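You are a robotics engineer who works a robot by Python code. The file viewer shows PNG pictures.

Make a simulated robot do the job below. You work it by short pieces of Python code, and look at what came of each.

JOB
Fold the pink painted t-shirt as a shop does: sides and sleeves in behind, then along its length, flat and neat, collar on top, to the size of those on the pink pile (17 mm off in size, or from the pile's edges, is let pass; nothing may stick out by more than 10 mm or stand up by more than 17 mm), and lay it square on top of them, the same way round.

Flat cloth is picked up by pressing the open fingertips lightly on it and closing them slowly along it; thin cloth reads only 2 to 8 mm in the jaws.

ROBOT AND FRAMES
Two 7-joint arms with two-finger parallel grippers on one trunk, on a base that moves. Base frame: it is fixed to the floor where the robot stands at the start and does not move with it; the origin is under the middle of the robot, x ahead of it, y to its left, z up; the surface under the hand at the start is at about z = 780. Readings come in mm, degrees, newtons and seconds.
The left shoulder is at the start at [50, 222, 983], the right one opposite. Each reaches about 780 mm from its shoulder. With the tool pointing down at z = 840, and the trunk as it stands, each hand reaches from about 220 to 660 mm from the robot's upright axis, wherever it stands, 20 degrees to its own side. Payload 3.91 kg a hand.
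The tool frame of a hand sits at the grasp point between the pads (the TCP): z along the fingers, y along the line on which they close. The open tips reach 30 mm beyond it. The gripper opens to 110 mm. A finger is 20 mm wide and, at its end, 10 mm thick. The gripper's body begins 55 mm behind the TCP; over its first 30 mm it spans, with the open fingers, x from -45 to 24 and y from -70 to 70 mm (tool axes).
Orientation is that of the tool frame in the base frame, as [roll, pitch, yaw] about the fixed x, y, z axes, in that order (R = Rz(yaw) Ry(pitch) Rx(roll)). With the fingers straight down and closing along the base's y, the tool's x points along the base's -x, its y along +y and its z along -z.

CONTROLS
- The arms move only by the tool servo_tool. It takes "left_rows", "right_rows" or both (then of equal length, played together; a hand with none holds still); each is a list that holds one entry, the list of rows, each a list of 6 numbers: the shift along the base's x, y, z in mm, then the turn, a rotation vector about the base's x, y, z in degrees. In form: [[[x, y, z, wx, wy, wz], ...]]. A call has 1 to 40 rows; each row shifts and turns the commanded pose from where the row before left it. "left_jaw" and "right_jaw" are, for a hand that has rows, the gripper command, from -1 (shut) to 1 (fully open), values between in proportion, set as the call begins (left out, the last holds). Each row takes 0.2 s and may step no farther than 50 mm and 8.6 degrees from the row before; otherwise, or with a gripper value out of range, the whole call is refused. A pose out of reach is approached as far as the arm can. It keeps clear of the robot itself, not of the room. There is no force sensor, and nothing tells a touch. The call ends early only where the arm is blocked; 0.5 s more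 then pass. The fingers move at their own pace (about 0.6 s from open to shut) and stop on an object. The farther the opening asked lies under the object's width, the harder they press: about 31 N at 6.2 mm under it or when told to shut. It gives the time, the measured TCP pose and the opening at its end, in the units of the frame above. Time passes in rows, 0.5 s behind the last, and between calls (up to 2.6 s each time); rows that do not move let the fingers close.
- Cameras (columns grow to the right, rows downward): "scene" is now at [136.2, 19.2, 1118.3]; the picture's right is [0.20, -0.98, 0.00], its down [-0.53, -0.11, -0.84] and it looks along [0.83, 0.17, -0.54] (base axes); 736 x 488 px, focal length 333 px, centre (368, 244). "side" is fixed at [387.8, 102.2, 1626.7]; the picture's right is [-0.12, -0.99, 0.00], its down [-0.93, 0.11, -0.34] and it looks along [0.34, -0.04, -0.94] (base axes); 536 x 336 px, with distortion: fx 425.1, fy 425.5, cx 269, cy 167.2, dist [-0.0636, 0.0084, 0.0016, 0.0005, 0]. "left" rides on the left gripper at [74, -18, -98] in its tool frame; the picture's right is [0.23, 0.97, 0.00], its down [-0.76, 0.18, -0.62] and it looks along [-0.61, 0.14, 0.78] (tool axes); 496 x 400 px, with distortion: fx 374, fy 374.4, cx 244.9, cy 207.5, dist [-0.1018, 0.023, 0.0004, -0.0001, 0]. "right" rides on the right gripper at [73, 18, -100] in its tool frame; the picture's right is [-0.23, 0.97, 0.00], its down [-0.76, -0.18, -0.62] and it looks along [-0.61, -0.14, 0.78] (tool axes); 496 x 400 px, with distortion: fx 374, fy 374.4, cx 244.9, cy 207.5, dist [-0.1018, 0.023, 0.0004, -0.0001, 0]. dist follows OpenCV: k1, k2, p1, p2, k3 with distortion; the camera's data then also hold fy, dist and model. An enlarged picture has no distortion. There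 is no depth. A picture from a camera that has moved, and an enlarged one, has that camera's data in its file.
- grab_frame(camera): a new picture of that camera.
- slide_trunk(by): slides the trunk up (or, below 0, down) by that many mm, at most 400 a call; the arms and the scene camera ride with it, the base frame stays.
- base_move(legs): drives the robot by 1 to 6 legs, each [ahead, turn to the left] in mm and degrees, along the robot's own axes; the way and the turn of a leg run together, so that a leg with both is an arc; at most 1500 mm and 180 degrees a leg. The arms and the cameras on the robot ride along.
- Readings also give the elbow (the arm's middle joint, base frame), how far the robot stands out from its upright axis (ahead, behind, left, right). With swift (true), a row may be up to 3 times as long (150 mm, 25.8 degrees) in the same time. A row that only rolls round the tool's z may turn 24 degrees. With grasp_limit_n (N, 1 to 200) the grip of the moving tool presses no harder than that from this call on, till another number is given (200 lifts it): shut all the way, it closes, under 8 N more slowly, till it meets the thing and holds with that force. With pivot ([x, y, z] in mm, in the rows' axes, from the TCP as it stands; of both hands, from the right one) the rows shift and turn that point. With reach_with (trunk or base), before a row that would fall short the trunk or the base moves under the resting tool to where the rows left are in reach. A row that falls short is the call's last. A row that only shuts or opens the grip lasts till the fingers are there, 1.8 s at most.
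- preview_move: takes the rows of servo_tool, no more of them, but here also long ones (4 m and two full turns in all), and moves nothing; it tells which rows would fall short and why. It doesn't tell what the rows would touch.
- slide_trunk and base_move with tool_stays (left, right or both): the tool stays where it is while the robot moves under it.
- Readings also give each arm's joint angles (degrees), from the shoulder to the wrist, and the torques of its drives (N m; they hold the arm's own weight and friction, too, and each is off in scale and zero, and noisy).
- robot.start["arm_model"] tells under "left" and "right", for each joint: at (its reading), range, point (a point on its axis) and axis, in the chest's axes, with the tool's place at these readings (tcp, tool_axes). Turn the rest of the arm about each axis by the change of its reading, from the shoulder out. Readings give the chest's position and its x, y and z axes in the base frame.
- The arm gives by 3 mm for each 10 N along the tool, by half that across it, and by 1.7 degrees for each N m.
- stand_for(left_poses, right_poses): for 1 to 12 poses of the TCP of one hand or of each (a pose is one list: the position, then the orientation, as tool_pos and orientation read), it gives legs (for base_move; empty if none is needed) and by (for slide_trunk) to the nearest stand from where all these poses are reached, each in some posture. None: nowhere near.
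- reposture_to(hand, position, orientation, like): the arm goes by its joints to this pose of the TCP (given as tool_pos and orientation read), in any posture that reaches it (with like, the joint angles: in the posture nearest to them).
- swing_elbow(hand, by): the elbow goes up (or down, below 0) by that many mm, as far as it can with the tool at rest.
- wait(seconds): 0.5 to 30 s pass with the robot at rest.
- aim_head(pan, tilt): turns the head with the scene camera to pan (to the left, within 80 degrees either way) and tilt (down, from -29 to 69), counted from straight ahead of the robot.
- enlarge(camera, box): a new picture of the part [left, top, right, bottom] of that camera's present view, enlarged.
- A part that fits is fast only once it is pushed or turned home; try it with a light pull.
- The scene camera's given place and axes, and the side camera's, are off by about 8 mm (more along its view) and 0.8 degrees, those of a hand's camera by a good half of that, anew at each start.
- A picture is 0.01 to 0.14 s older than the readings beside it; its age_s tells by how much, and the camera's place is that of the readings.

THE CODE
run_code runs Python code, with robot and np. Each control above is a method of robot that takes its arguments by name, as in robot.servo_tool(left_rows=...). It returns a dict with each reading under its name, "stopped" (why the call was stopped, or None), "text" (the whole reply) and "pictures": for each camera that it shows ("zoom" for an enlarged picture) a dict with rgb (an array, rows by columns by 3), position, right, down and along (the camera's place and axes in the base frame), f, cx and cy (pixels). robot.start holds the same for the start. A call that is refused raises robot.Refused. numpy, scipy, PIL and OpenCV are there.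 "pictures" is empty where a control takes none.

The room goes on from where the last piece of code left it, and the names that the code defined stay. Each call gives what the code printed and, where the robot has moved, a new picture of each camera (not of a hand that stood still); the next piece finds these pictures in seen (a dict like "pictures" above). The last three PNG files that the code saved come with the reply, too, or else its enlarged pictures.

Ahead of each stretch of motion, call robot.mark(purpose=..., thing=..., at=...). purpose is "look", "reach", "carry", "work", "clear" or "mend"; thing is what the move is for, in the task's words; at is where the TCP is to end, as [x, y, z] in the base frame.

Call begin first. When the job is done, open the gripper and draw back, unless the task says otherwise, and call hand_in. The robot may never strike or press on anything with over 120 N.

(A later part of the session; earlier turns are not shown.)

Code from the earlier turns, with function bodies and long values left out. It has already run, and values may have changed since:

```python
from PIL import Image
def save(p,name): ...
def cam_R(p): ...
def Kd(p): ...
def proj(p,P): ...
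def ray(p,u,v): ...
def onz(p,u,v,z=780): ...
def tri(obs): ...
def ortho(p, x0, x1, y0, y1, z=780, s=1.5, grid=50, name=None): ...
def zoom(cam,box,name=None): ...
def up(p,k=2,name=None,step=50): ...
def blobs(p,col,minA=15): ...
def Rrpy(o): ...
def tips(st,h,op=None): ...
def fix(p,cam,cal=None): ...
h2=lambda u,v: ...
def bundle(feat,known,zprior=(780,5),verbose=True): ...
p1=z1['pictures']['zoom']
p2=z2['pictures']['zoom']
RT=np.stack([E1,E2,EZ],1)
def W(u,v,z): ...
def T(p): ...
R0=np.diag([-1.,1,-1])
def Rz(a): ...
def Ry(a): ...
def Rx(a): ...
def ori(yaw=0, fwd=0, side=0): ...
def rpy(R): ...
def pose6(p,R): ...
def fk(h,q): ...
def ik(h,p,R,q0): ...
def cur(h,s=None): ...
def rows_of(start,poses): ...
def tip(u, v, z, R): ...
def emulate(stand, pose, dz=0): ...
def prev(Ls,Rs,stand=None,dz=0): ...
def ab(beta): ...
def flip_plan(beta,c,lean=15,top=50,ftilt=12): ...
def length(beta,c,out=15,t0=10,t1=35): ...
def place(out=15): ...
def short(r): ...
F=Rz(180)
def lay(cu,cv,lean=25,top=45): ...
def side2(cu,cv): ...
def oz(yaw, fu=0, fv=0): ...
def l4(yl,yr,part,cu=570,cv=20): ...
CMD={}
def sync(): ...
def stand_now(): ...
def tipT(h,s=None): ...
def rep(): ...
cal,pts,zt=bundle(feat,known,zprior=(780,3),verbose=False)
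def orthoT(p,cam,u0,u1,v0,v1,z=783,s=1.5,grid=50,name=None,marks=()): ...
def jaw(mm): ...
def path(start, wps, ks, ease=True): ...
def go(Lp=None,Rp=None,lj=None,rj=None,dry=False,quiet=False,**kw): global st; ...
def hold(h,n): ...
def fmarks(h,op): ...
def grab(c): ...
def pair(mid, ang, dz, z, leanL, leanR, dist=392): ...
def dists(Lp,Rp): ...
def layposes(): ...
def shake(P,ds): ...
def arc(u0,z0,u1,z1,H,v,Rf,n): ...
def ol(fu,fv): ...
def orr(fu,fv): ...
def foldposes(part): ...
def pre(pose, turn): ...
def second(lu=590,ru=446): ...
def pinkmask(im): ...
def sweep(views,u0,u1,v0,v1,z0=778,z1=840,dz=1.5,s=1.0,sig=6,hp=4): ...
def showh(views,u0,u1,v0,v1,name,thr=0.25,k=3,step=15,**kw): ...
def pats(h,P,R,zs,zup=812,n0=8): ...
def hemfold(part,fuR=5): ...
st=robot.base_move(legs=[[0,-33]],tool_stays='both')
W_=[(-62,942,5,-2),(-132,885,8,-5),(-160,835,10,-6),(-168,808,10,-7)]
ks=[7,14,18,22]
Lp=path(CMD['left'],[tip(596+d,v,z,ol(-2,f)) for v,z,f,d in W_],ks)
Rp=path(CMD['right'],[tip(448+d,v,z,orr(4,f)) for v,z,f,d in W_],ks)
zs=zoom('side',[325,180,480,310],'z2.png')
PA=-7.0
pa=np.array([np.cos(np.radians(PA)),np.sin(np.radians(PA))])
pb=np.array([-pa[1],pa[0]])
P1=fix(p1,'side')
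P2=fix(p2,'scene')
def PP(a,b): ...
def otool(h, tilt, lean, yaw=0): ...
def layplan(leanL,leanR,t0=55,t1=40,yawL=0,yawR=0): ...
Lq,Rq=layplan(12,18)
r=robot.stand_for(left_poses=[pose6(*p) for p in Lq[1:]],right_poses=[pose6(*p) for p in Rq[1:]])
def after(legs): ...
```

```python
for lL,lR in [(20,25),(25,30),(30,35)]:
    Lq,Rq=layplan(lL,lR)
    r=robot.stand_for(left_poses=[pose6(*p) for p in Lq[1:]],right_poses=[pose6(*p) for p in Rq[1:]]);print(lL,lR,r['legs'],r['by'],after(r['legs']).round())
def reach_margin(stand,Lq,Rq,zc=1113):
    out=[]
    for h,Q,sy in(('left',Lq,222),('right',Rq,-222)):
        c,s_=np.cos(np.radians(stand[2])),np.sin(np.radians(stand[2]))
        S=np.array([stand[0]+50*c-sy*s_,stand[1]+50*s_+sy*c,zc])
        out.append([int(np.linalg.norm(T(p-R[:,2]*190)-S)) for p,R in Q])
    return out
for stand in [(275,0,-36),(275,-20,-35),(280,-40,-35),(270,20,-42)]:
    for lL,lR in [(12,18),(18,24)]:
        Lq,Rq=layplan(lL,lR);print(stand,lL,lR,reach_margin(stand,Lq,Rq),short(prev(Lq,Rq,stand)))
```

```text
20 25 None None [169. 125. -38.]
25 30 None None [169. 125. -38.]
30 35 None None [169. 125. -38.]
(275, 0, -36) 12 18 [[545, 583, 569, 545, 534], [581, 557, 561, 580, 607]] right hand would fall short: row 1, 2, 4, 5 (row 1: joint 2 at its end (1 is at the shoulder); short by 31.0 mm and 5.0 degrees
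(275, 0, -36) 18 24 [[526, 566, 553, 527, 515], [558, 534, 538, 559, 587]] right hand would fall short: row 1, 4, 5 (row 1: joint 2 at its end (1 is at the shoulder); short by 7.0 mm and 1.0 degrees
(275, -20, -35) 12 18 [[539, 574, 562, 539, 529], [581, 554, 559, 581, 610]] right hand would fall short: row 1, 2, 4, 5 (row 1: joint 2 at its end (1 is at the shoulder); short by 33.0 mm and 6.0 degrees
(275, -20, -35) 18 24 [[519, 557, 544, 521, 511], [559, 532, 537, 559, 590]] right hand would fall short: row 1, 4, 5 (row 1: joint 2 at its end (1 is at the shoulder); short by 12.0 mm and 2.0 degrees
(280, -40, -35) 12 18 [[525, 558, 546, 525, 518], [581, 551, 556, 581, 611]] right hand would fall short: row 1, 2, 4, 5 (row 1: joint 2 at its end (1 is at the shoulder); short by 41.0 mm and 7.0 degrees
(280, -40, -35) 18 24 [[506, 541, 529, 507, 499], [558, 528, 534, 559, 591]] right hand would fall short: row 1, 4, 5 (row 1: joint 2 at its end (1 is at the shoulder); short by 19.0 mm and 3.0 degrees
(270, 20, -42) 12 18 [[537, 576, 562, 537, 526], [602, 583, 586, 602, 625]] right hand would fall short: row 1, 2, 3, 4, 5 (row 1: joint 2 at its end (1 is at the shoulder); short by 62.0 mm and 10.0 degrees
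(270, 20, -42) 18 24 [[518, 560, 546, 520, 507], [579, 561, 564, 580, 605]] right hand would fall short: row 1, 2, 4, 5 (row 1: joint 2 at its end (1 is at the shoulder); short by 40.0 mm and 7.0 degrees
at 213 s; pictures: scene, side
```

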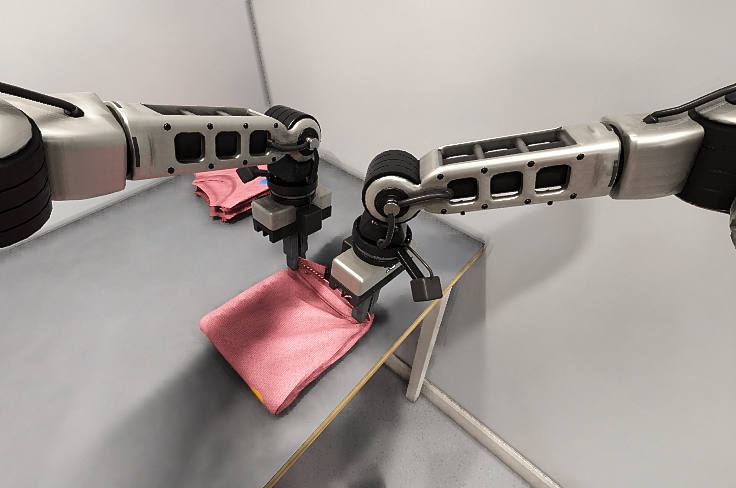

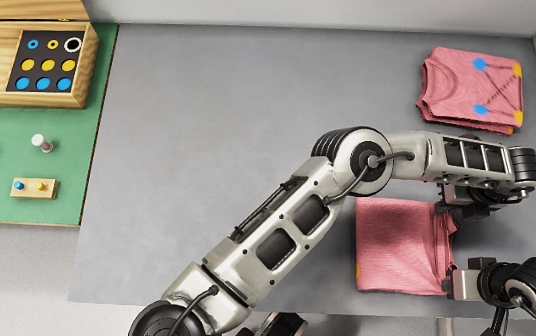

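```python
Lq,Rq=layplan(18,24)
for nm,kw in [('L',dict(left_poses=[pose6(*p) for p in Lq[1:]])),('R',dict(right_poses=[pose6(*p) for p in Rq[1:]])),('L0',dict(left_poses=[pose6(*Lq[1])])),('Rend',dict(right_poses=[pose6(*Rq[-1])])),
   ('Rv',dict(right_poses=[pose6(*tip(880,-260,830,oz(0)))])),('Lv',dict(left_poses=[pose6(*tip(930,-260,830,oz(180)))])),('both',dict(left_poses=[pose6(*Lq[-1])],right_poses=[pose6(*Rq[-1])]))]:
    r=robot.stand_for(**kw);print(nm,r['legs'],r['by'],after(r['legs']).round())
for stand in [(275,-20,-25),(275,-40,-22),(275,-50,-18),(260,-40,-25),(280,-30,-27),(250,-60,-20)]:
    for lL,lR in [(14,18),(20,22)]:
        Lq,Rq=layplan(lL,lR,t1=32);print(stand,lL,lR,reach_margin(stand,Lq,Rq),short(prev(Lq[1:],Rq[1:],stand)))
```

```text
L [[0.0, -45.0], [212.1, 0.0], [0.0, -15.0]] 0.0 [194. -85. -98.]
R [[0.0, 60.0]] 0.0 [169. 125.  22.]
L0 [[0.0, -45.0], [212.1, 0.0], [0.0, -15.0]] 0.0 [194. -85. -98.]
Rend [[0.0, 60.0]] 0.0 [169. 125.  22.]
Rv [[0.0, -45.0], [106.1, 0.0], [0.0, 135.0]] 0.0 [182.  20.  52.]
Lv [[0.0, -45.0], [212.1, 0.0], [0.0, -15.0]] 0.0 [194. -85. -98.]
both None None [169. 125. -38.]
(275, -20, -25) 14 18 [[571, 608, 595, 571, 564], [547, 517, 523, 547, 565]] left hand would fall short: row 1, 2 (row 1: the arm is stretched; short by 42.0 mm and 9.0 degrees
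(275, -20, -25) 20 22 [[552, 592, 579, 554, 546], [532, 502, 508, 533, 552]] left hand would fall short: row 1 (row 1: the arm is stretched; short by 7.0 mm and 1.0 degrees
(275, -40, -22) 14 18 [[573, 608, 596, 573, 567], [542, 508, 515, 542, 561]] left hand would fall short: row 1, 2 (row 1: the arm is stretched; short by 41.0 mm and 9.0 degrees | right hand would fall short: row 2 (row 2: the arm would meet the other arm; short by 17.0 mm and 0.0 degrees
(275, -40, -22) 20 22 [[554, 591, 579, 555, 549], [527, 493, 500, 528, 548]] OK
(275, -50, -18) 14 18 [[584, 618, 606, 584, 578], [531, 494, 502, 531, 551]] left hand would fall short: row 1, 2, 3 (row 1: joint 4 at its end (1 is at the shoulder); short by 63.0 mm and 14.0 degrees | right hand would fall short: row 2, 3 (row 2: the arm would meet the other arm; short by 28.0 mm and 0.0 degrees
(275, -50, -18) 20 22 [[565, 601, 589, 566, 560], [516, 479, 487, 516, 538]] left hand would fall short: row 1 (row 1: the arm is stretched; short by 28.0 mm and 6.0 degrees
(260, -40, -25) 14 18 [[574, 608, 596, 575, 569], [567, 534, 541, 567, 585]] left hand would fall short: row 1, 2 (row 1: the arm is stretched; short by 42.0 mm and 9.0 degrees | right hand would fall short: row 2, 4 (row 2: the arm would meet the other arm; short by 26.0 mm and 0.0 degrees
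(260, -40, -25) 20 22 [[555, 591, 579, 557, 550], [552, 519, 526, 552, 572]] left hand would fall short: row 1 (row 1: the arm is stretched; short by 6.0 mm and 1.0 degrees | right hand would fall short: row 4 (row 4: joint 2 at its end (1 is at the shoulder); short by 34.0 mm and 5.0 degrees
(280, -30, -27) 14 18 [[554, 590, 577, 554, 548], [552, 521, 527, 552, 570]] left hand would fall short: row 2 (row 2: joint 4 at its end (1 is at the shoulder); short by 27.0 mm and 0.0 degrees | right hand would fall short: row 2, 4 (row 2: the arm would meet the other arm; short by 4.0 mm and 0.0 degrees
(280, -30, -27) 20 22 [[535, 574, 561, 536, 529], [537, 506, 512, 537, 557]] OK
(250, -60, -20) 14 18 [[594, 625, 614, 594, 589], [565, 528, 536, 564, 584]] left hand would fall short: row 1, 2, 3, 4 (row 1: the arm is stretched; short by 76.0 mm and 17.0 degrees | right hand would fall short: row 1, 2, 3, 4 (row 1: the arm would meet the other arm; short by 19.0 mm and 5.0 degrees
(250, -60, -20) 20 22 [[574, 608, 596, 576, 570], [550, 513, 521, 550, 571]] left hand would fall short: row 1, 2 (row 1: the arm is stretched; short by 42.0 mm and 10.0 degrees | right hand would fall short: row 2, 4 (row 2: the arm would meet the other arm; short by 31.0 mm and 1.0 degrees
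at 213 s; pictures: scene, side
```

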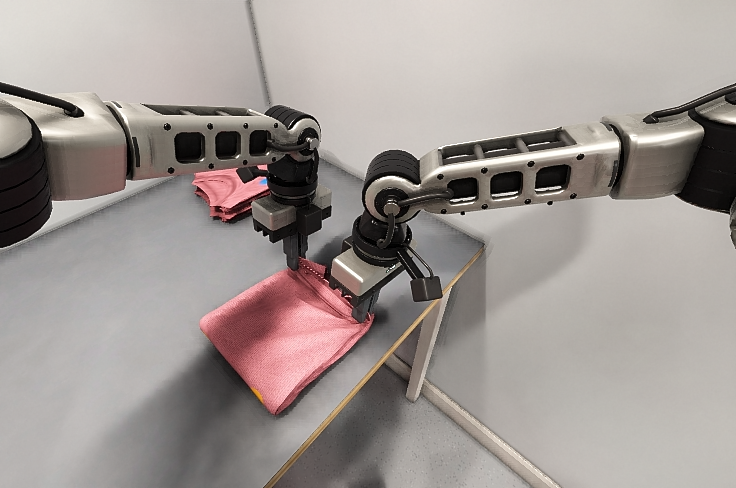

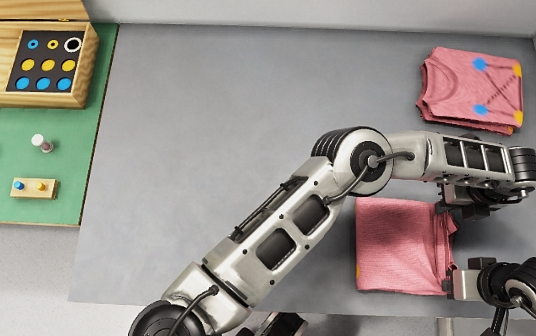

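```python
zl=zoom('scene',[370,360,470,430],'z1.png')
r=robot.stand_for(left_poses=[pose6(*tip(905,240,830,oz(180)))],right_poses=[pose6(*tip(905,-190,830,oz(-90)))]);print(r['legs'],r['by'],after(r['legs']).round())
def layplan(leanL,leanR,t0=55,t1=32,b0=-250):
    W_=[(b0,1010,t0),(b0+22,980,t0),(-165,905,(t0+t1)/2),(-92,835,t1)]
    return [tip(*PP(967,b),z,otool('left',t,leanL)) for b,z,t in W_],[tip(*PP(828,b),z,otool('right',t,leanR)) for b,z,t in W_]
for stand in [(282,8,-25),(282,8,-28),(282,8,-31),(280,25,-28),(270,0,-28)]:
    for lL,lR in [(18,20),(22,24),(26,28)]:
        Lq,Rq=layplan(lL,lR);print(stand,lL,lR,reach_margin(stand,Lq,Rq),short(prev(Lq,Rq,stand)))
```

```text
None None [169. 125. -38.]
(282, 8, -25) 18 20 [[595, 583, 569, 558], [505, 510, 523, 544]] left hand would fall short: row 1 (row 1: the arm is stretched; short by 14.0 mm and 3.0 degrees
(282, 8, -25) 22 24 [[585, 573, 558, 547], [490, 495, 509, 531]] OK
(282, 8, -25) 26 28 [[576, 564, 549, 537], [476, 481, 495, 518]] OK
(282, 8, -28) 18 20 [[583, 571, 557, 547], [517, 521, 534, 554]] OK
(282, 8, -28) 22 24 [[573, 561, 546, 536], [502, 507, 520, 541]] OK
(282, 8, -28) 26 28 [[564, 552, 537, 525], [487, 492, 506, 528]] OK
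(282, 8, -31) 18 20 [[571, 560, 545, 535], [528, 532, 545, 564]] right hand would fall short: row 4 (row 4: joint 2 at its end (1 is at the shoulder); short by 11.0 mm and 1.0 degrees
(282, 8, -31) 22 24 [[561, 549, 535, 524], [513, 518, 530, 551]] OK
(282, 8, -31) 26 28 [[552, 540, 525, 514], [498, 503, 517, 538]] OK
(280, 25, -28) 18 20 [[595, 583, 568, 557], [518, 522, 533, 552]] left hand would fall short: row 1 (row 1: the arm is stretched; short by 15.0 mm and 3.0 degrees
(280, 25, -28) 22 24 [[586, 574, 558, 546], [503, 507, 519, 539]] OK
(280, 25, -28) 26 28 [[577, 565, 548, 536], [488, 492, 505, 526]] OK
(270, 0, -28) 18 20 [[587, 576, 563, 553], [529, 534, 547, 567]] right hand would fall short: row 4 (row 4: joint 2 at its end (1 is at the shoulder); short by 3.0 mm and 0.0 degrees
(270, 0, -28) 22 24 [[577, 566, 552, 542], [514, 519, 533, 554]] OK
(270, 0, -28) 26 28 [[568, 557, 542, 531], [500, 505, 519, 542]] OK
at 213 s; pictures: scene, side, z1.png
```

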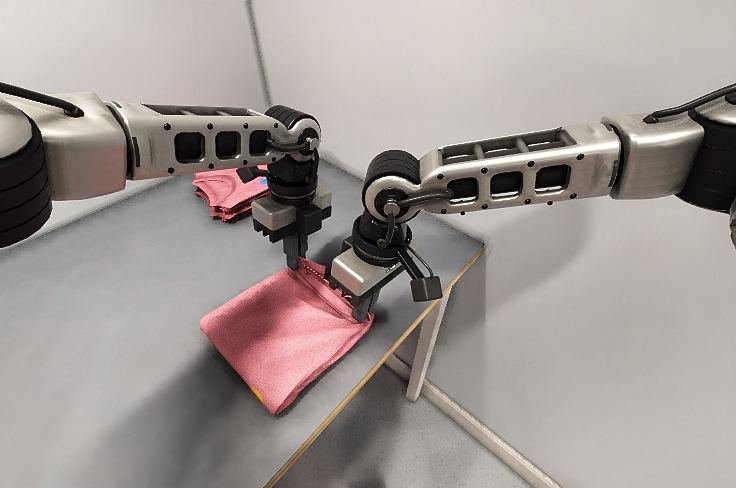

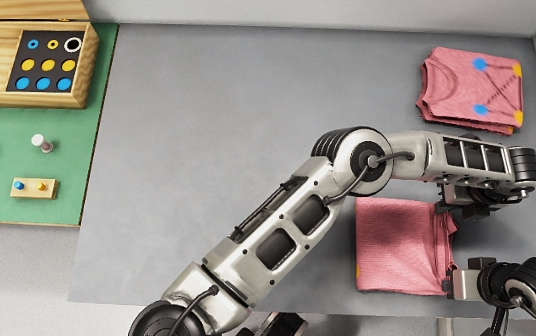

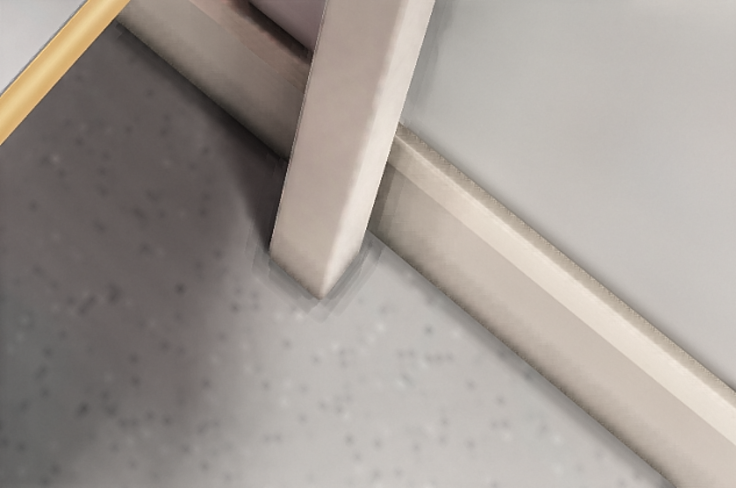

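```python
rep(st) if rep.__code__.co_argcount>0 else rep()
```

```text
t 213.1 stopped None stand [168.9 125.2 -38.1] chest z 1111.3
left tip [ 588.9 -167.9  807.8] err [-0.1  0.1 -0.2] open 3.7 q [92.5, -0.5, -117.2, 52.9, -69.1, 80.3, 87.1] elbow [ 566.   66. 1115.]
right tip [ 441.4 -168.   807.4] err [ 0.5  0.1 -0.6] open 3.4 q [87.2, 31.7, -103.3, 105.3, -90.4, 67.7, -145.3] elbow [ 191. -356. 1094.]
at 213 s; pictures: none, as the robot has not moved
```

```python
ps=grab('scene');pl=grab('left');pr=grab('right');pS=grab('side')
im=np.concatenate([np.asarray(pl['rgb']),np.asarray(pr['rgb'])],1).astype(np.uint8)
Image.fromarray(im).resize((1488,600),Image.BICUBIC).save('h.png')
save(ps,'s.png')
print(proj(fix(pS,'side'),np.array([W(400,30,785),W(640,30,785),W(400,-240,785),W(640,-240,785)])))
print(proj(fix(ps,'scene'),np.array([W(400,30,785),W(640,30,785),W(400,-240,785),W(640,-240,785)])))
z=zoom('side',[260,120,440,290],'z.png')
```

```text
[[340.34995448 306.64308109]
 [338.7310873  184.85050285]
 [482.01840778 310.79503854]
 [468.30492612 189.5507951 ]]
[[269.895142   458.43608022]
 [170.75328755 332.46009872]
 [410.89999591 309.15793604]
 [309.28272549 237.62334526]]
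at 213 s; pictures: h.png, s.png, z.png
```

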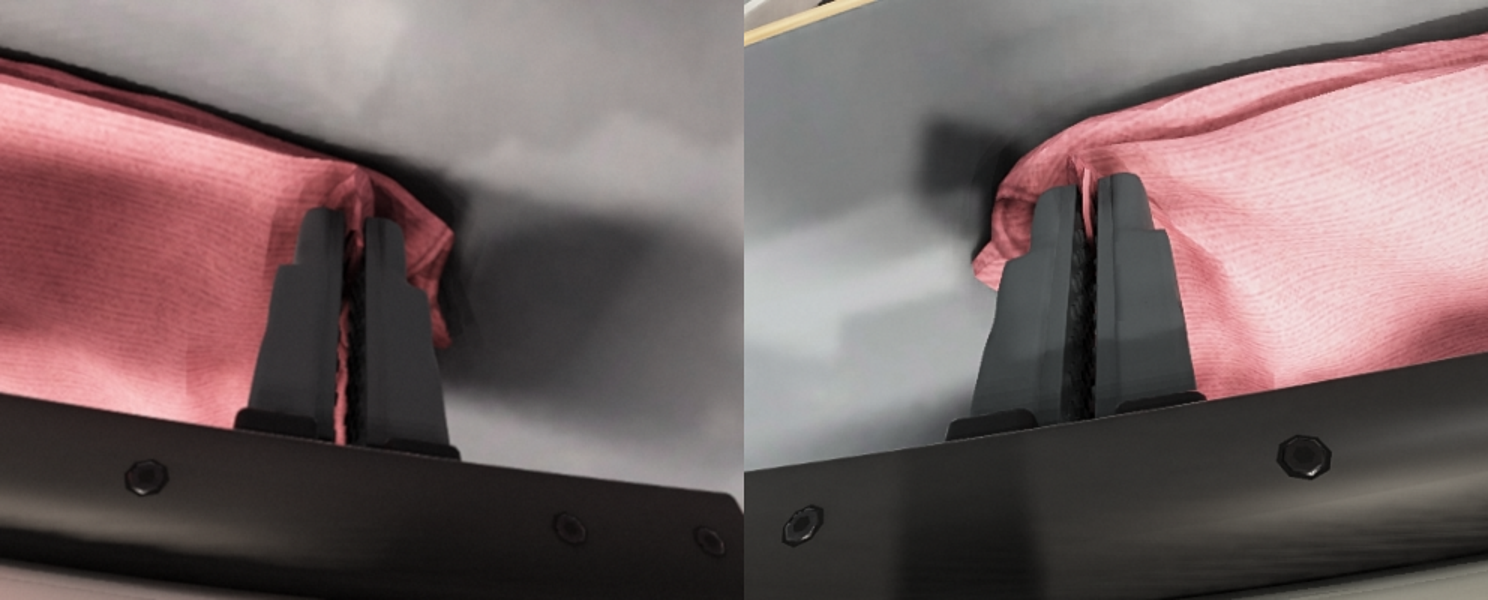

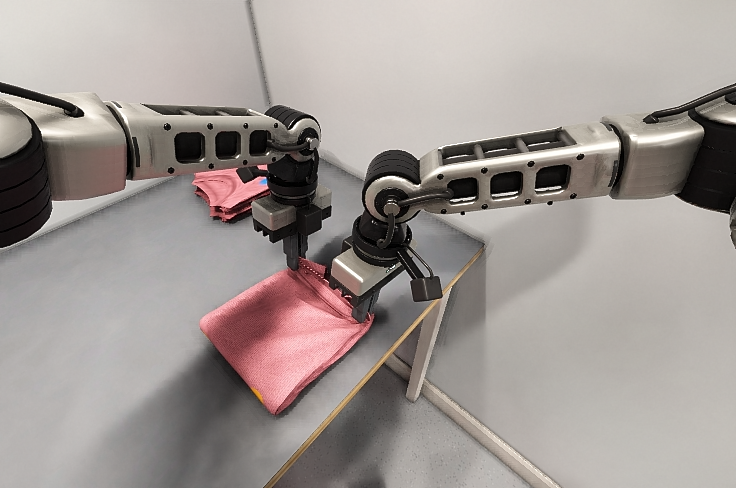

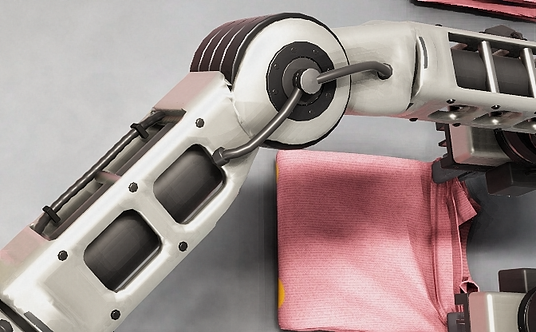

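```python
z1=zoom('side',[325,170,495,320],'z1.png')
z2=zoom('scene',[190,230,400,420],'z2.png')
orthoT(z1,'side',400,640,-240,30,z=795,s=3,grid=25,name='o.png',marks=fmarks('left',4)+fmarks('right',4))
```

```text
at 213 s; pictures: z1.png, z2.png, o.png
```

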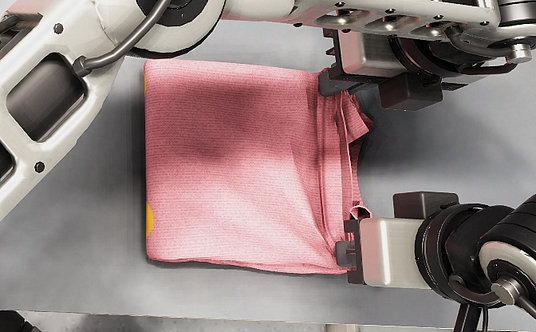

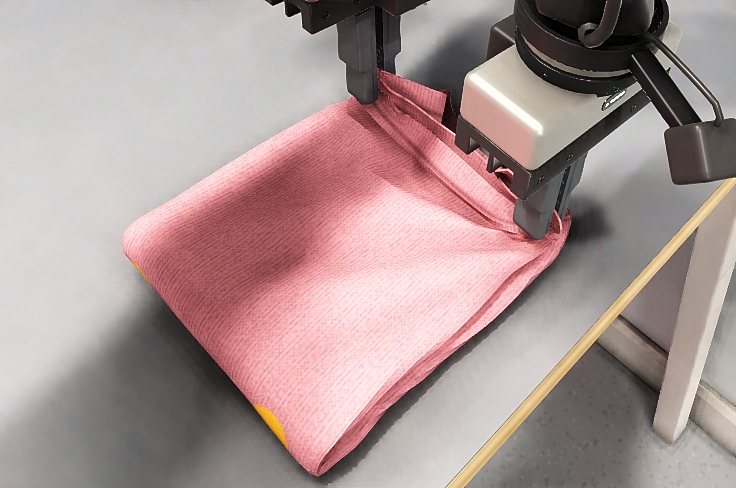

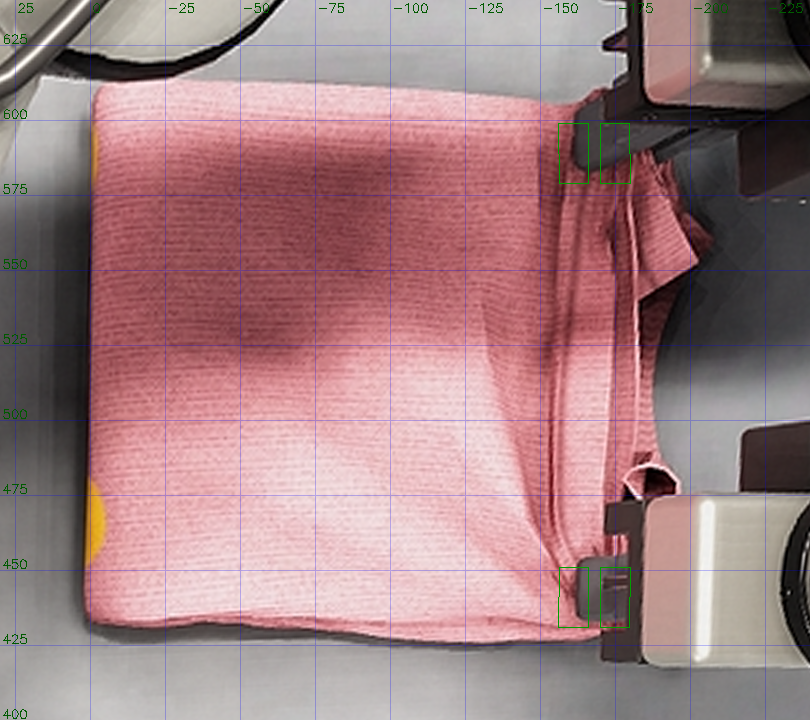

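```python
def inpose(h,u,vin,zin,op,fu,fv):
    R=(ol if h=='left' else orr)(fu,fv)
    y=T(R[:,1]);y=y*np.sign(y[1])
    c=np.array([u,vin,zin])-y*op/2
    return tip(*c,R)
def corners(h,pose,op):
    p,R=pose;t=T(p+R[:,2]*30);x=T(R[:,0]);y=T(R[:,1]);y=y*np.sign(y[1])
    for s,n in((1,'inner'),(-1,'outer')):
        print(h,n,'pad',(t+y*s*op/2).round(1),'back',(t+y*s*(op/2+10)).round(1))
OP=48
A={'left':inpose('left',587,-165,809,OP,3,10),'right':inpose('right',444,-165,809,OP,6,10)}
B={'left':inpose('left',586,-164.5,797,OP,5,10),'right':inpose('right',445,-164.5,797,OP,7,10)}
for h in A: corners(h,B[h],OP)
Lp=path(CMD['left'],[A['left'],B['left']],[3,7]);Rp=path(CMD['right'],[A['right'],B['right']],[3,7])
robot.mark(purpose='reach',thing='open end of the folded pink t-shirt',at=B['right'][0].round().tolist())
go(Lp,Rp,lj=OP,rj=OP)
pl=grab('left');pr=grab('right')
im=np.concatenate([np.asarray(pl['rgb']),np.asarray(pr['rgb'])],1).astype(np.uint8)
Image.fromarray(im).resize((1488,600),Image.BICUBIC).save('h.png')
z2=zoom('scene',[250,230,400,350],'z2.png')
```

```text
left inner pad [ 586.  -164.5  797. ] back [ 585.9 -154.7  798.7]
left outer pad [ 586.4 -211.8  788.7] back [ 586.4 -221.6  787. ]
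right inner pad [ 445.  -164.5  797. ] back [ 444.9 -154.7  798.7]
right outer pad [ 445.5 -211.8  788.7] back [ 445.6 -221.6  787. ]
t 214.8 stopped None stand [168.9 125.2 -38.1] chest z 1111.3
left tip [ 586.1 -188.4  792.9] err [-0.1 -0.3  0. ] open 47.4 q [91.2, -6.7, -120.2, 48.7, -73.3, 78.5, 90.7] elbow [ 543.   44. 1107.]
right tip [ 445.  -188.1  792.6] err [-0.3 -0.  -0.3] open 48.4 q [85.1, 34.7, -103.7, 104.4, -93.2, 63.9, -148.9] elbow [ 175. -362. 1085.]
at 215 s; pictures: scene, right, left, side, h.png, z2.png
```

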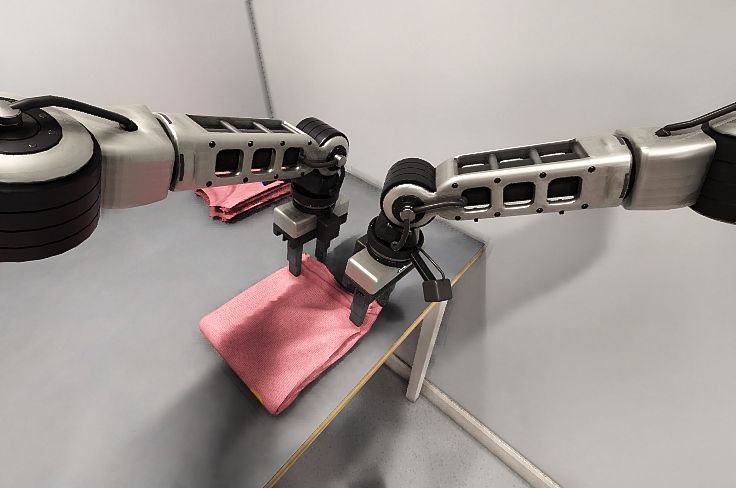

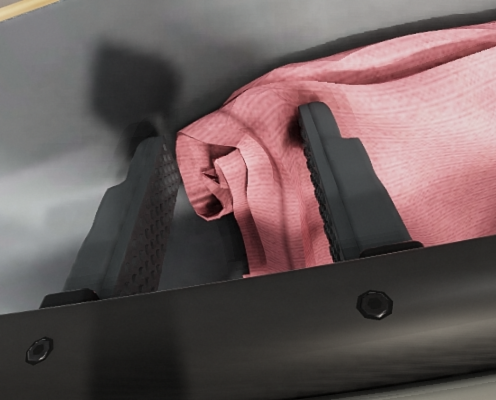

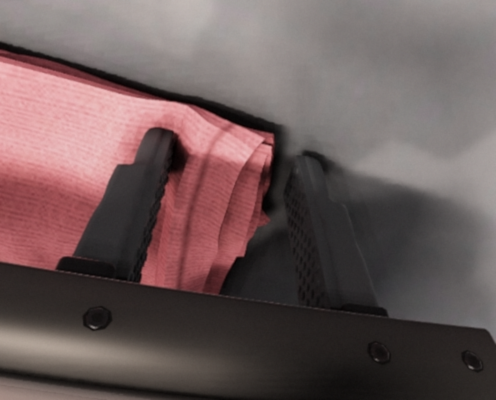

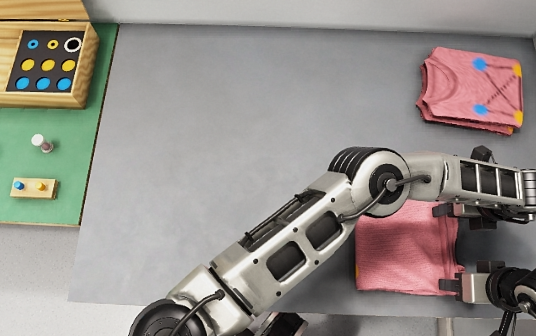

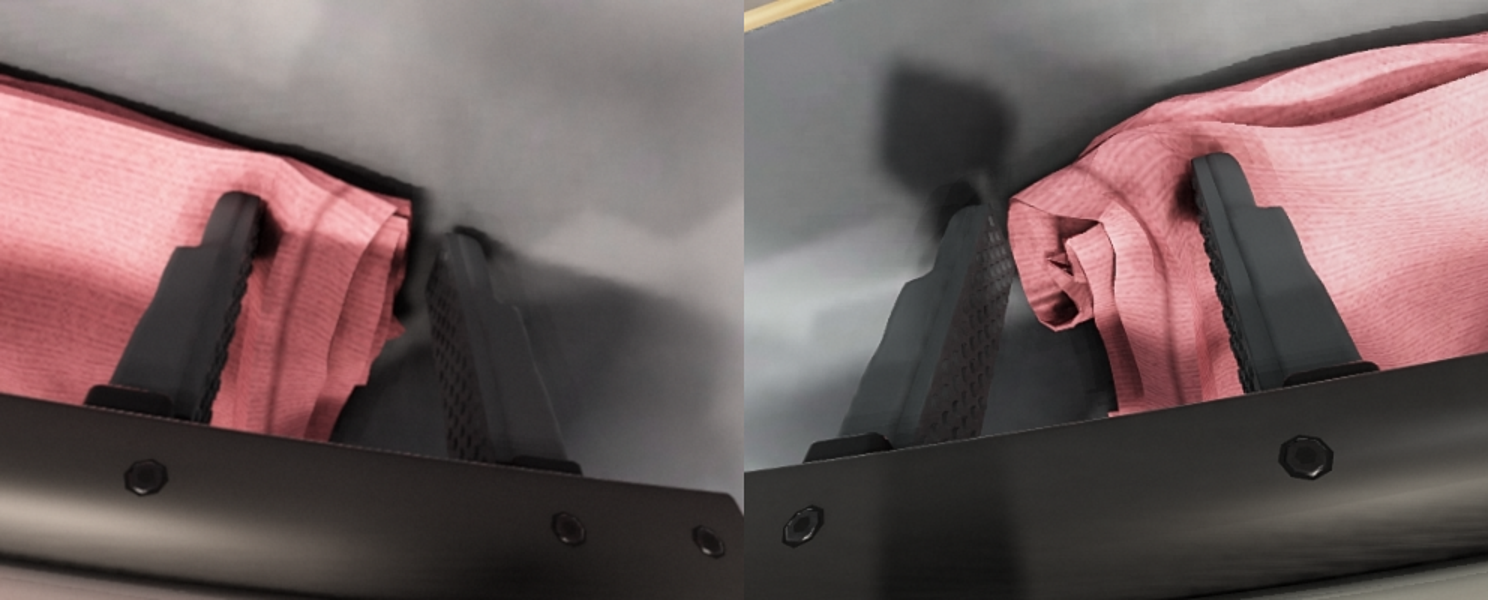

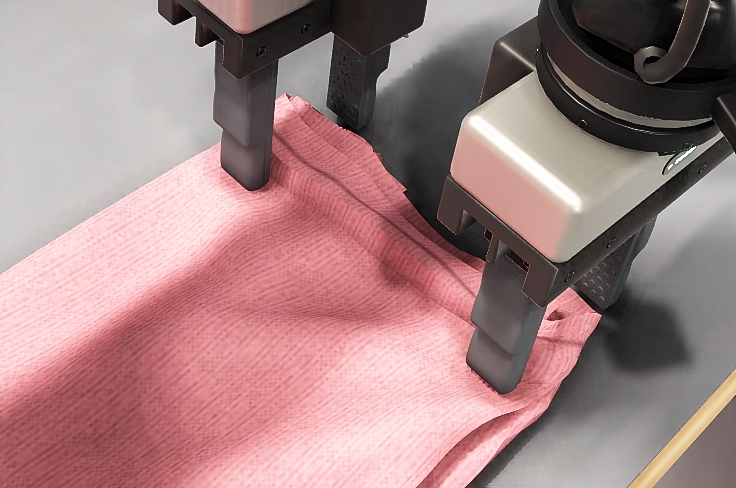

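```python
z1=zoom('side',[400,185,490,310],'z1.png')
orthoT(z1,'side',400,640,-240,-100,z=797,s=3.5,grid=20,name='o.png',marks=fmarks('left',48)+fmarks('right',48))
a=orthoT(pl,'left',540,640,-240,-120,z=797,s=5,grid=20,marks=fmarks('left',48))
b=orthoT(pr,'right',400,500,-240,-120,z=797,s=5,grid=20,marks=fmarks('right',48))
Image.fromarray(np.concatenate([a,b],1)).save('h.png')
```

```text
at 215 s; pictures: z1.png, o.png, h.png
```

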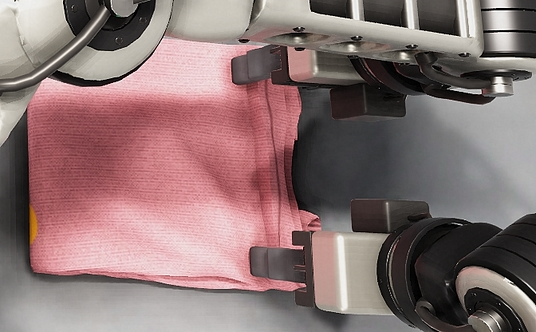

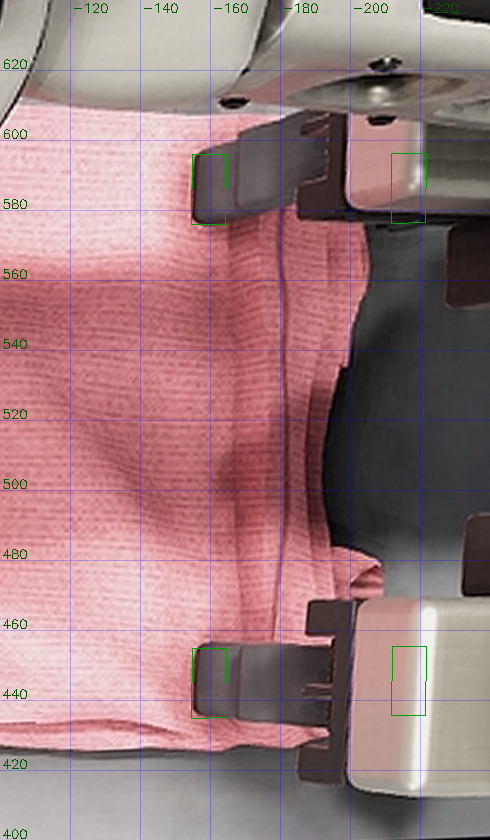

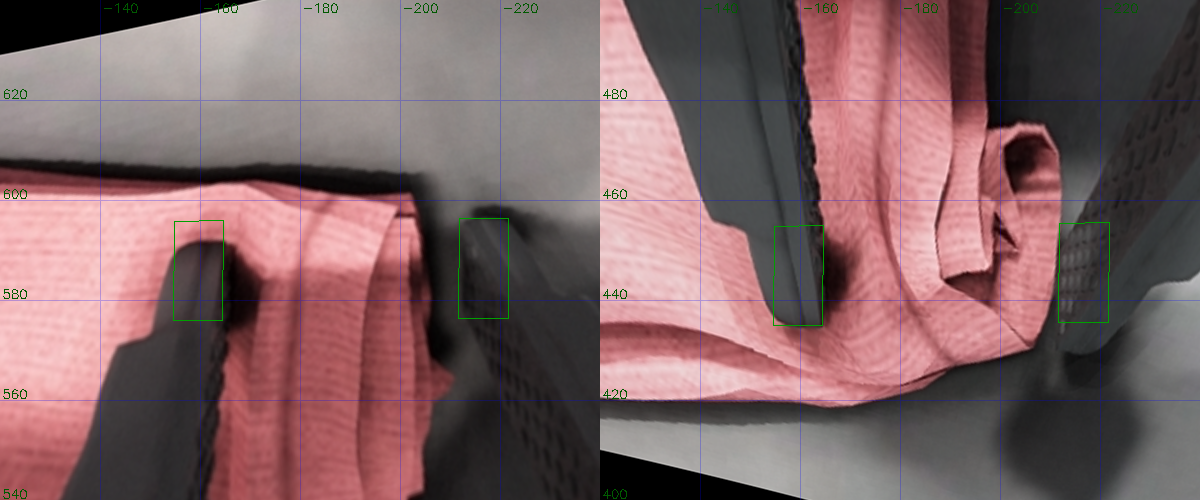

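```python
C={'left':inpose('left',586,-153,796.5,OP,5,3),'right':inpose('right',446,-151,796.5,OP,7,3)}
M={'left':inpose('left',586,-162,796.5,OP,5,5),'right':inpose('right',445,-162,796.5,OP,7,5)}
for h in A: corners(h,C[h],OP)
Lp=path(CMD['left'],[M['left'],C['left']],[3,7]);Rp=path(CMD['right'],[M['right'],C['right']],[3,7])
robot.mark(purpose='work',thing='hem of the pink t-shirt',at=C['right'][0].round().tolist())
go(Lp,Rp)
def look2(z=797,op=48):
    global pl,pr,z1
    pl=grab('left');pr=grab('right')
    a=orthoT(pl,'left',540,640,-240,-120,z=z,s=5,grid=20,marks=fmarks('left',op))
    b=orthoT(pr,'right',400,500,-240,-120,z=z,s=5,grid=20,marks=fmarks('right',op))
    Image.fromarray(np.concatenate([a,b],1)).save('h.png')
    z1=zoom('side',[345,185,490,315])
    orthoT(z1,'side',400,640,-240,20,z=z,s=3,grid=20,name='o.png',marks=fmarks('left',op)+fmarks('right',op))
look2()
z2=zoom('scene',[250,230,400,350],'z2.png')
```

```text
left inner pad [ 586.  -153.   796.5] back [ 586. -143.  797.]
left outer pad [ 586.1 -200.9  794. ] back [ 586.1 -210.9  793.5]
right inner pad [ 446.  -151.   796.5] back [ 446. -141.  797.]
right outer pad [ 446.2 -198.9  794. ] back [ 446.2 -208.9  793.5]
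t 216.5 stopped None stand [168.9 125.2 -38.1] chest z 1115.6
left tip [ 585.7 -176.8  794.9] err [-0.3  0.1 -0.4] open 47.4 q [95.0, 1.4, -121.4, 64.6, -75.6, 68.2, 97.6] elbow [ 572.   74. 1131.]
right tip [ 446.2 -174.8  795. ] err [ 0.2  0.1 -0.3] open 48.0 q [86.7, 30.1, -106.0, 107.4, -100.6, 66.9, -138.5] elbow [ 198. -352. 1095.]
at 217 s; pictures: scene, right, left, side, h.png, o.png, z2.png
```

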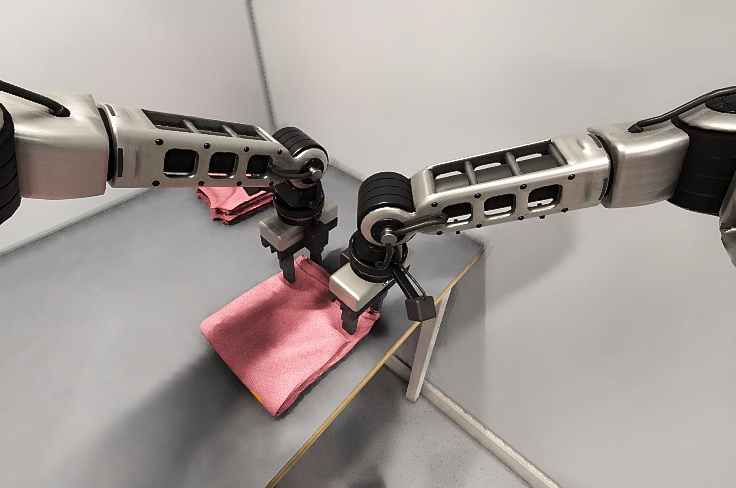

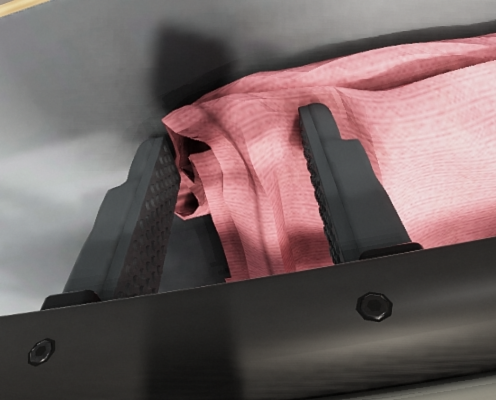

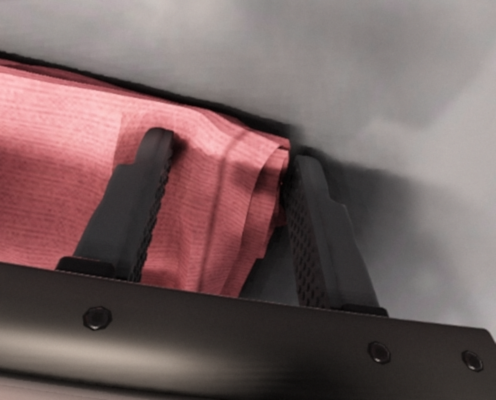

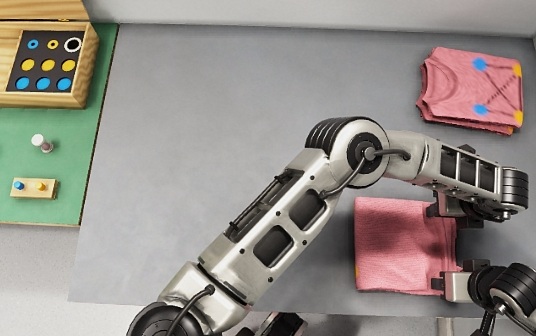

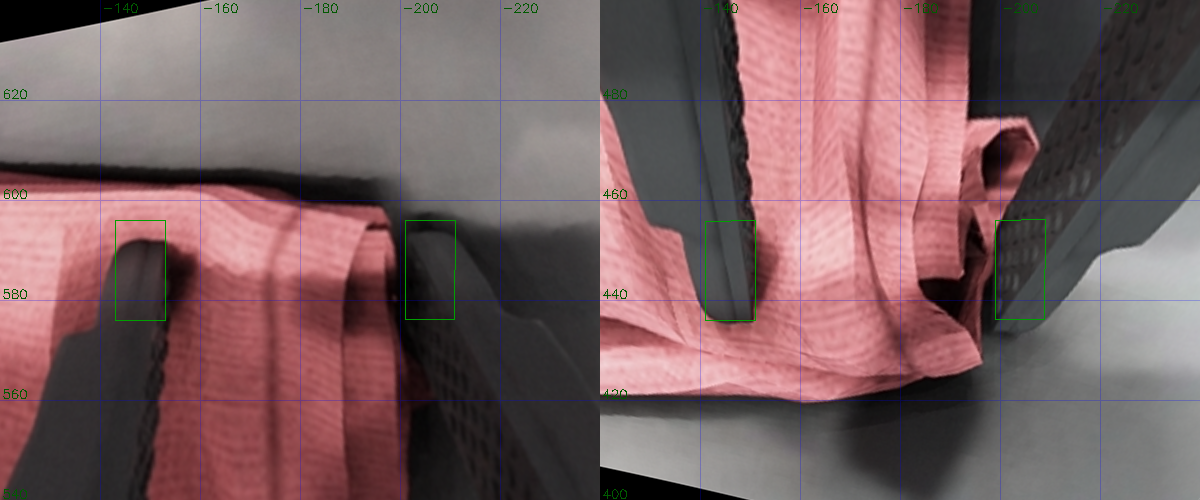

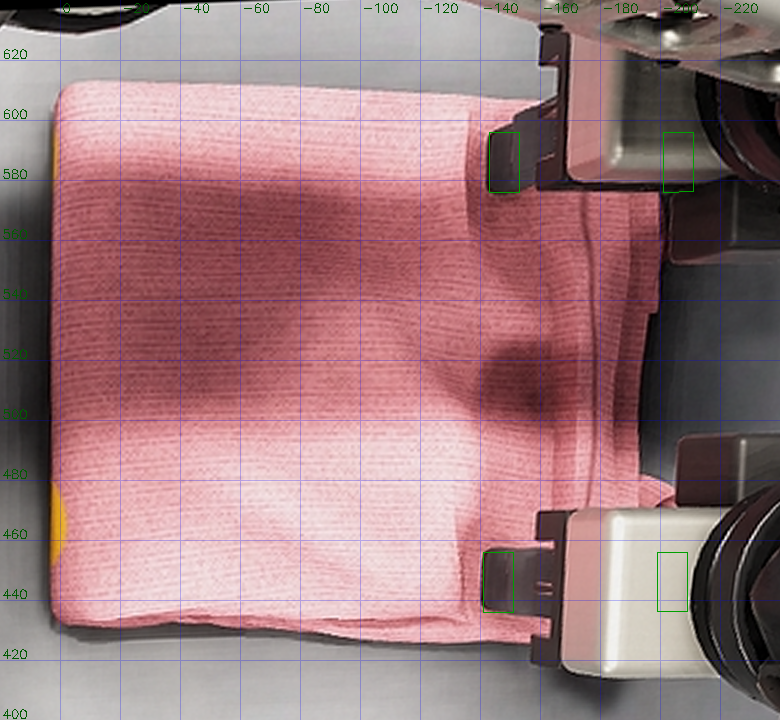

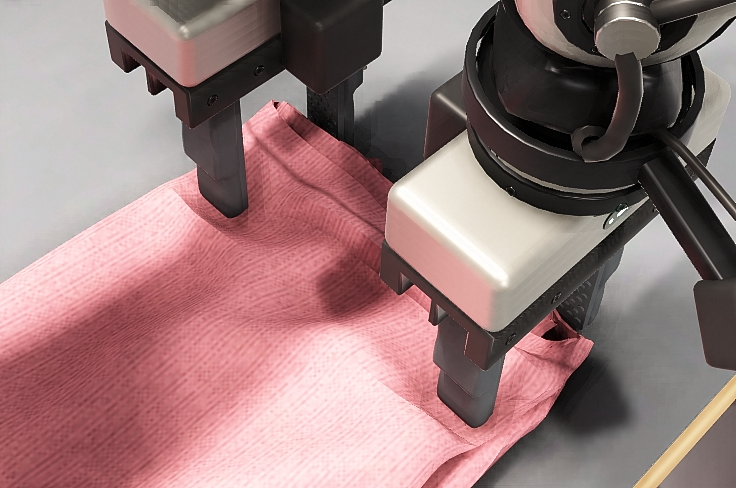

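```python
OP=53
A={'left':inpose('left',586,-157,803,OP,5,7),'right':inpose('right',445,-157,803,OP,7,7)}
B={'left':inpose('left',586,-158.5,798,OP,5,9),'right':inpose('right',445,-158.5,798,OP,7,9)}
C={'left':inpose('left',586,-158.5,791,OP,5,9),'right':inpose('right',445,-158.5,791,OP,7,9)}
for h in A: corners(h,C[h],OP)
Lp=path(CMD['left'],[A['left'],B['left'],C['left']],[3,5,9]);Rp=path(CMD['right'],[A['right'],B['right'],C['right']],[3,5,9])
robot.mark(purpose='reach',thing='open end of the folded pink t-shirt',at=C['right'][0].round().tolist())
tq0={h:np.array(st[h+'_joint torques']) if h+'_joint torques' in st else None for h in A}
go(Lp,Rp,lj=OP,rj=OP)
print([k for k in st.keys()])
look2(790,OP)
z2=zoom('scene',[250,230,400,350],'z2.png')
```

```text
left inner pad [ 586.  -158.5  791. ] back [ 585.9 -148.6  792.6]
left outer pad [ 586.4 -210.9  782.7] back [ 586.4 -220.7  781.2]
right inner pad [ 445.  -158.5  791. ] back [ 444.9 -148.6  792.6]
right outer pad [ 445.5 -210.9  782.8] back [ 445.6 -220.7  781.2]
t 218.7 stopped None stand [168.9 125.2 -38.1] chest z 1115.7
left tip [ 586.1 -184.1  787.4] err [-0.   0.6  0.5] open 53.6 q [91.2, -5.3, -121.5, 51.6, -73.2, 75.6, 91.6] elbow [ 549.   49. 1111.]
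right tip [ 445.6 -184.5  786.9] err [0.3 0.3 0. ] open 53.3 q [84.1, 33.6, -104.5, 104.4, -95.8, 63.4, -146.6] elbow [ 181. -359. 1084.]
['stopped', 'text', 't', 'left_tool_pos', 'left_orientation', 'left_opening', 'left_joint angles', 'left_joint torques', 'left_elbow', 'right_tool_pos', 'right_orientation', 'right_opening', 'right_joint angles', 'right_joint torques', 'right_elbow', "left joints allow a turn about the tool's z of", "right joints allow a turn about the tool's z of", 'trunk travel left (down, up)', 'robot x, y, heading', 'stands out', 'chest position', 'chest axes', 'head pan, tilt', 'pictures']
at 219 s; pictures: scene, right, left, side, h.png, o.png, z2.png
```

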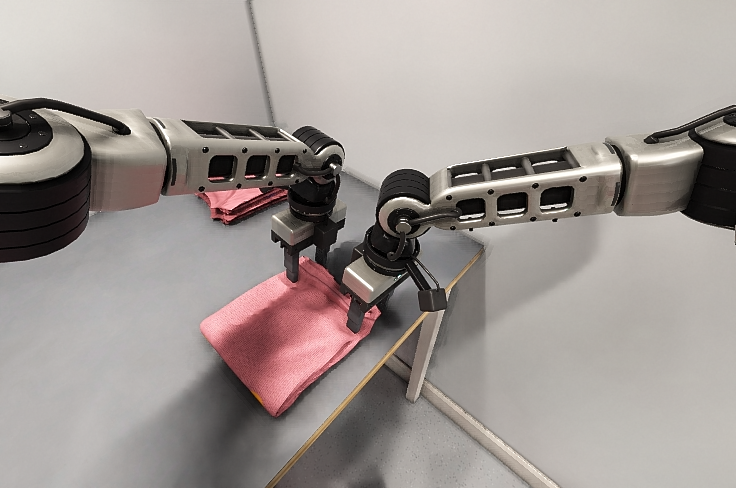

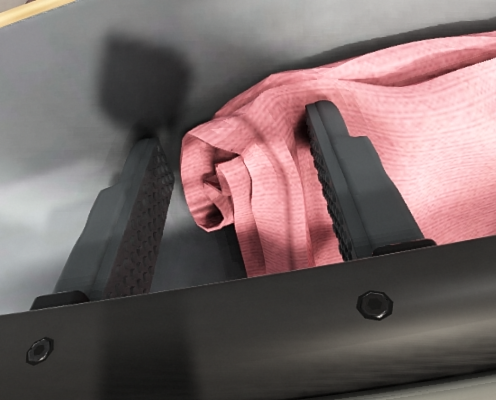

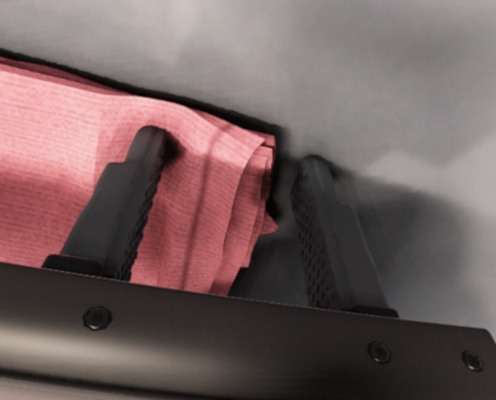

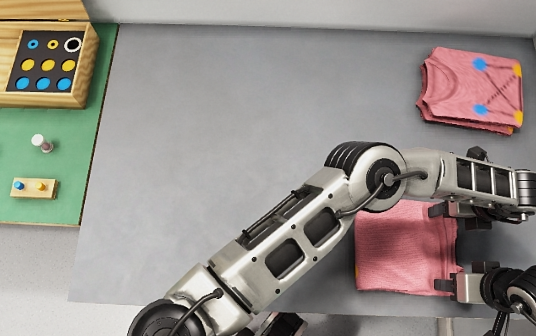

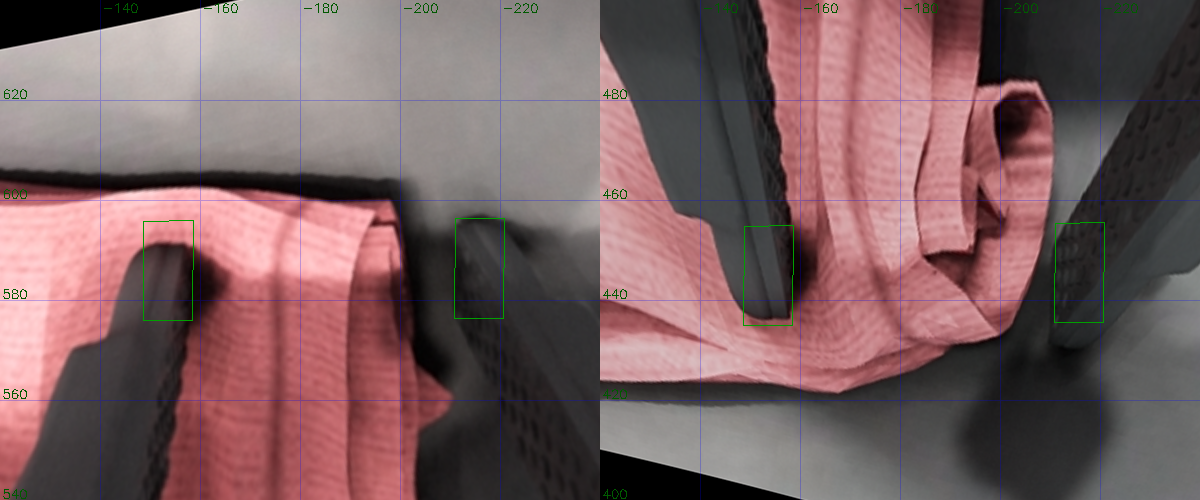

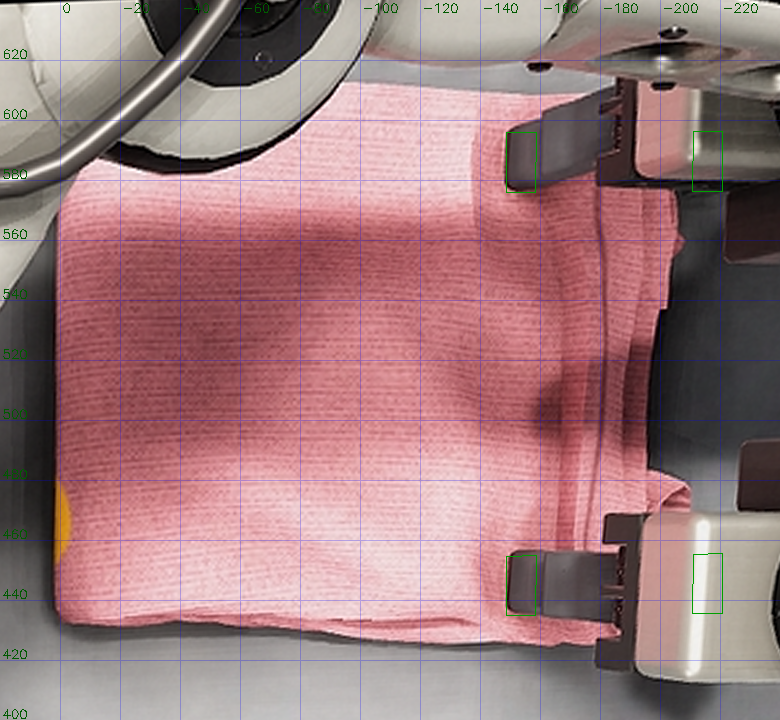

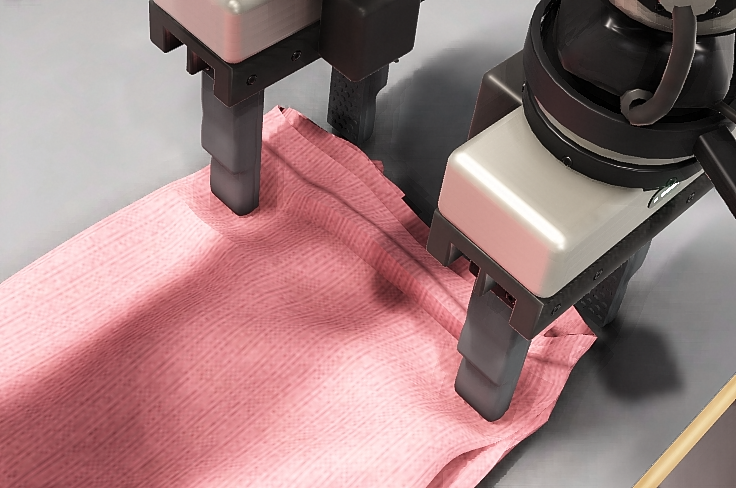

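```python
def closerows(h,u,fu,zt):
    out=[]
    for i in range(1,20):
        op=max(53-2.8*(i+0.5),10)
        t=np.interp(op,[10,15,25,37,53],[17,16,13,10.5,9])
        zin=zt+(op+10)*np.sin(np.radians(t))+np.interp(op,[10,22],[1.5,0])
        out.append(inpose(h,u,-158.5,zin,op,fu,t))
    return out
Lp=closerows('left',586,5,780.3);Rp=closerows('right',445,7,779.5)
robot.mark(purpose='work',thing='open end of the folded pink t-shirt',at=Rp[-1][0].round().tolist())
go(Lp,Rp,lj=0,rj=0,grasp_limit_n=7.9)
pl=grab('left');pr=grab('right')
im=np.concatenate([np.asarray(pl['rgb']),np.asarray(pr['rgb'])],1).astype(np.uint8)
Image.fromarray(im).resize((1488,600),Image.BICUBIC).save('h.png')
z2=zoom('scene',[250,230,400,350],'z2.png')
```

```text
t 222.5 stopped None stand [168.9 125.2 -38.1] chest z 1115.7
left tip [ 585.4 -164.   787.6] err [-0.6 -0.6  1.4] open 13.0 q [89.6, -8.1, -122.7, 46.0, -71.6, 83.5, 89.0] elbow [ 538.   39. 1103.]
right tip [ 445.3 -162.6  787.1] err [0.1 0.5 1.6] open 9.6 q [80.9, 34.7, -101.6, 102.9, -89.1, 60.8, -152.2] elbow [ 174. -360. 1071.]
at 223 s; pictures: scene, right, left, side, h.png, z2.png
```

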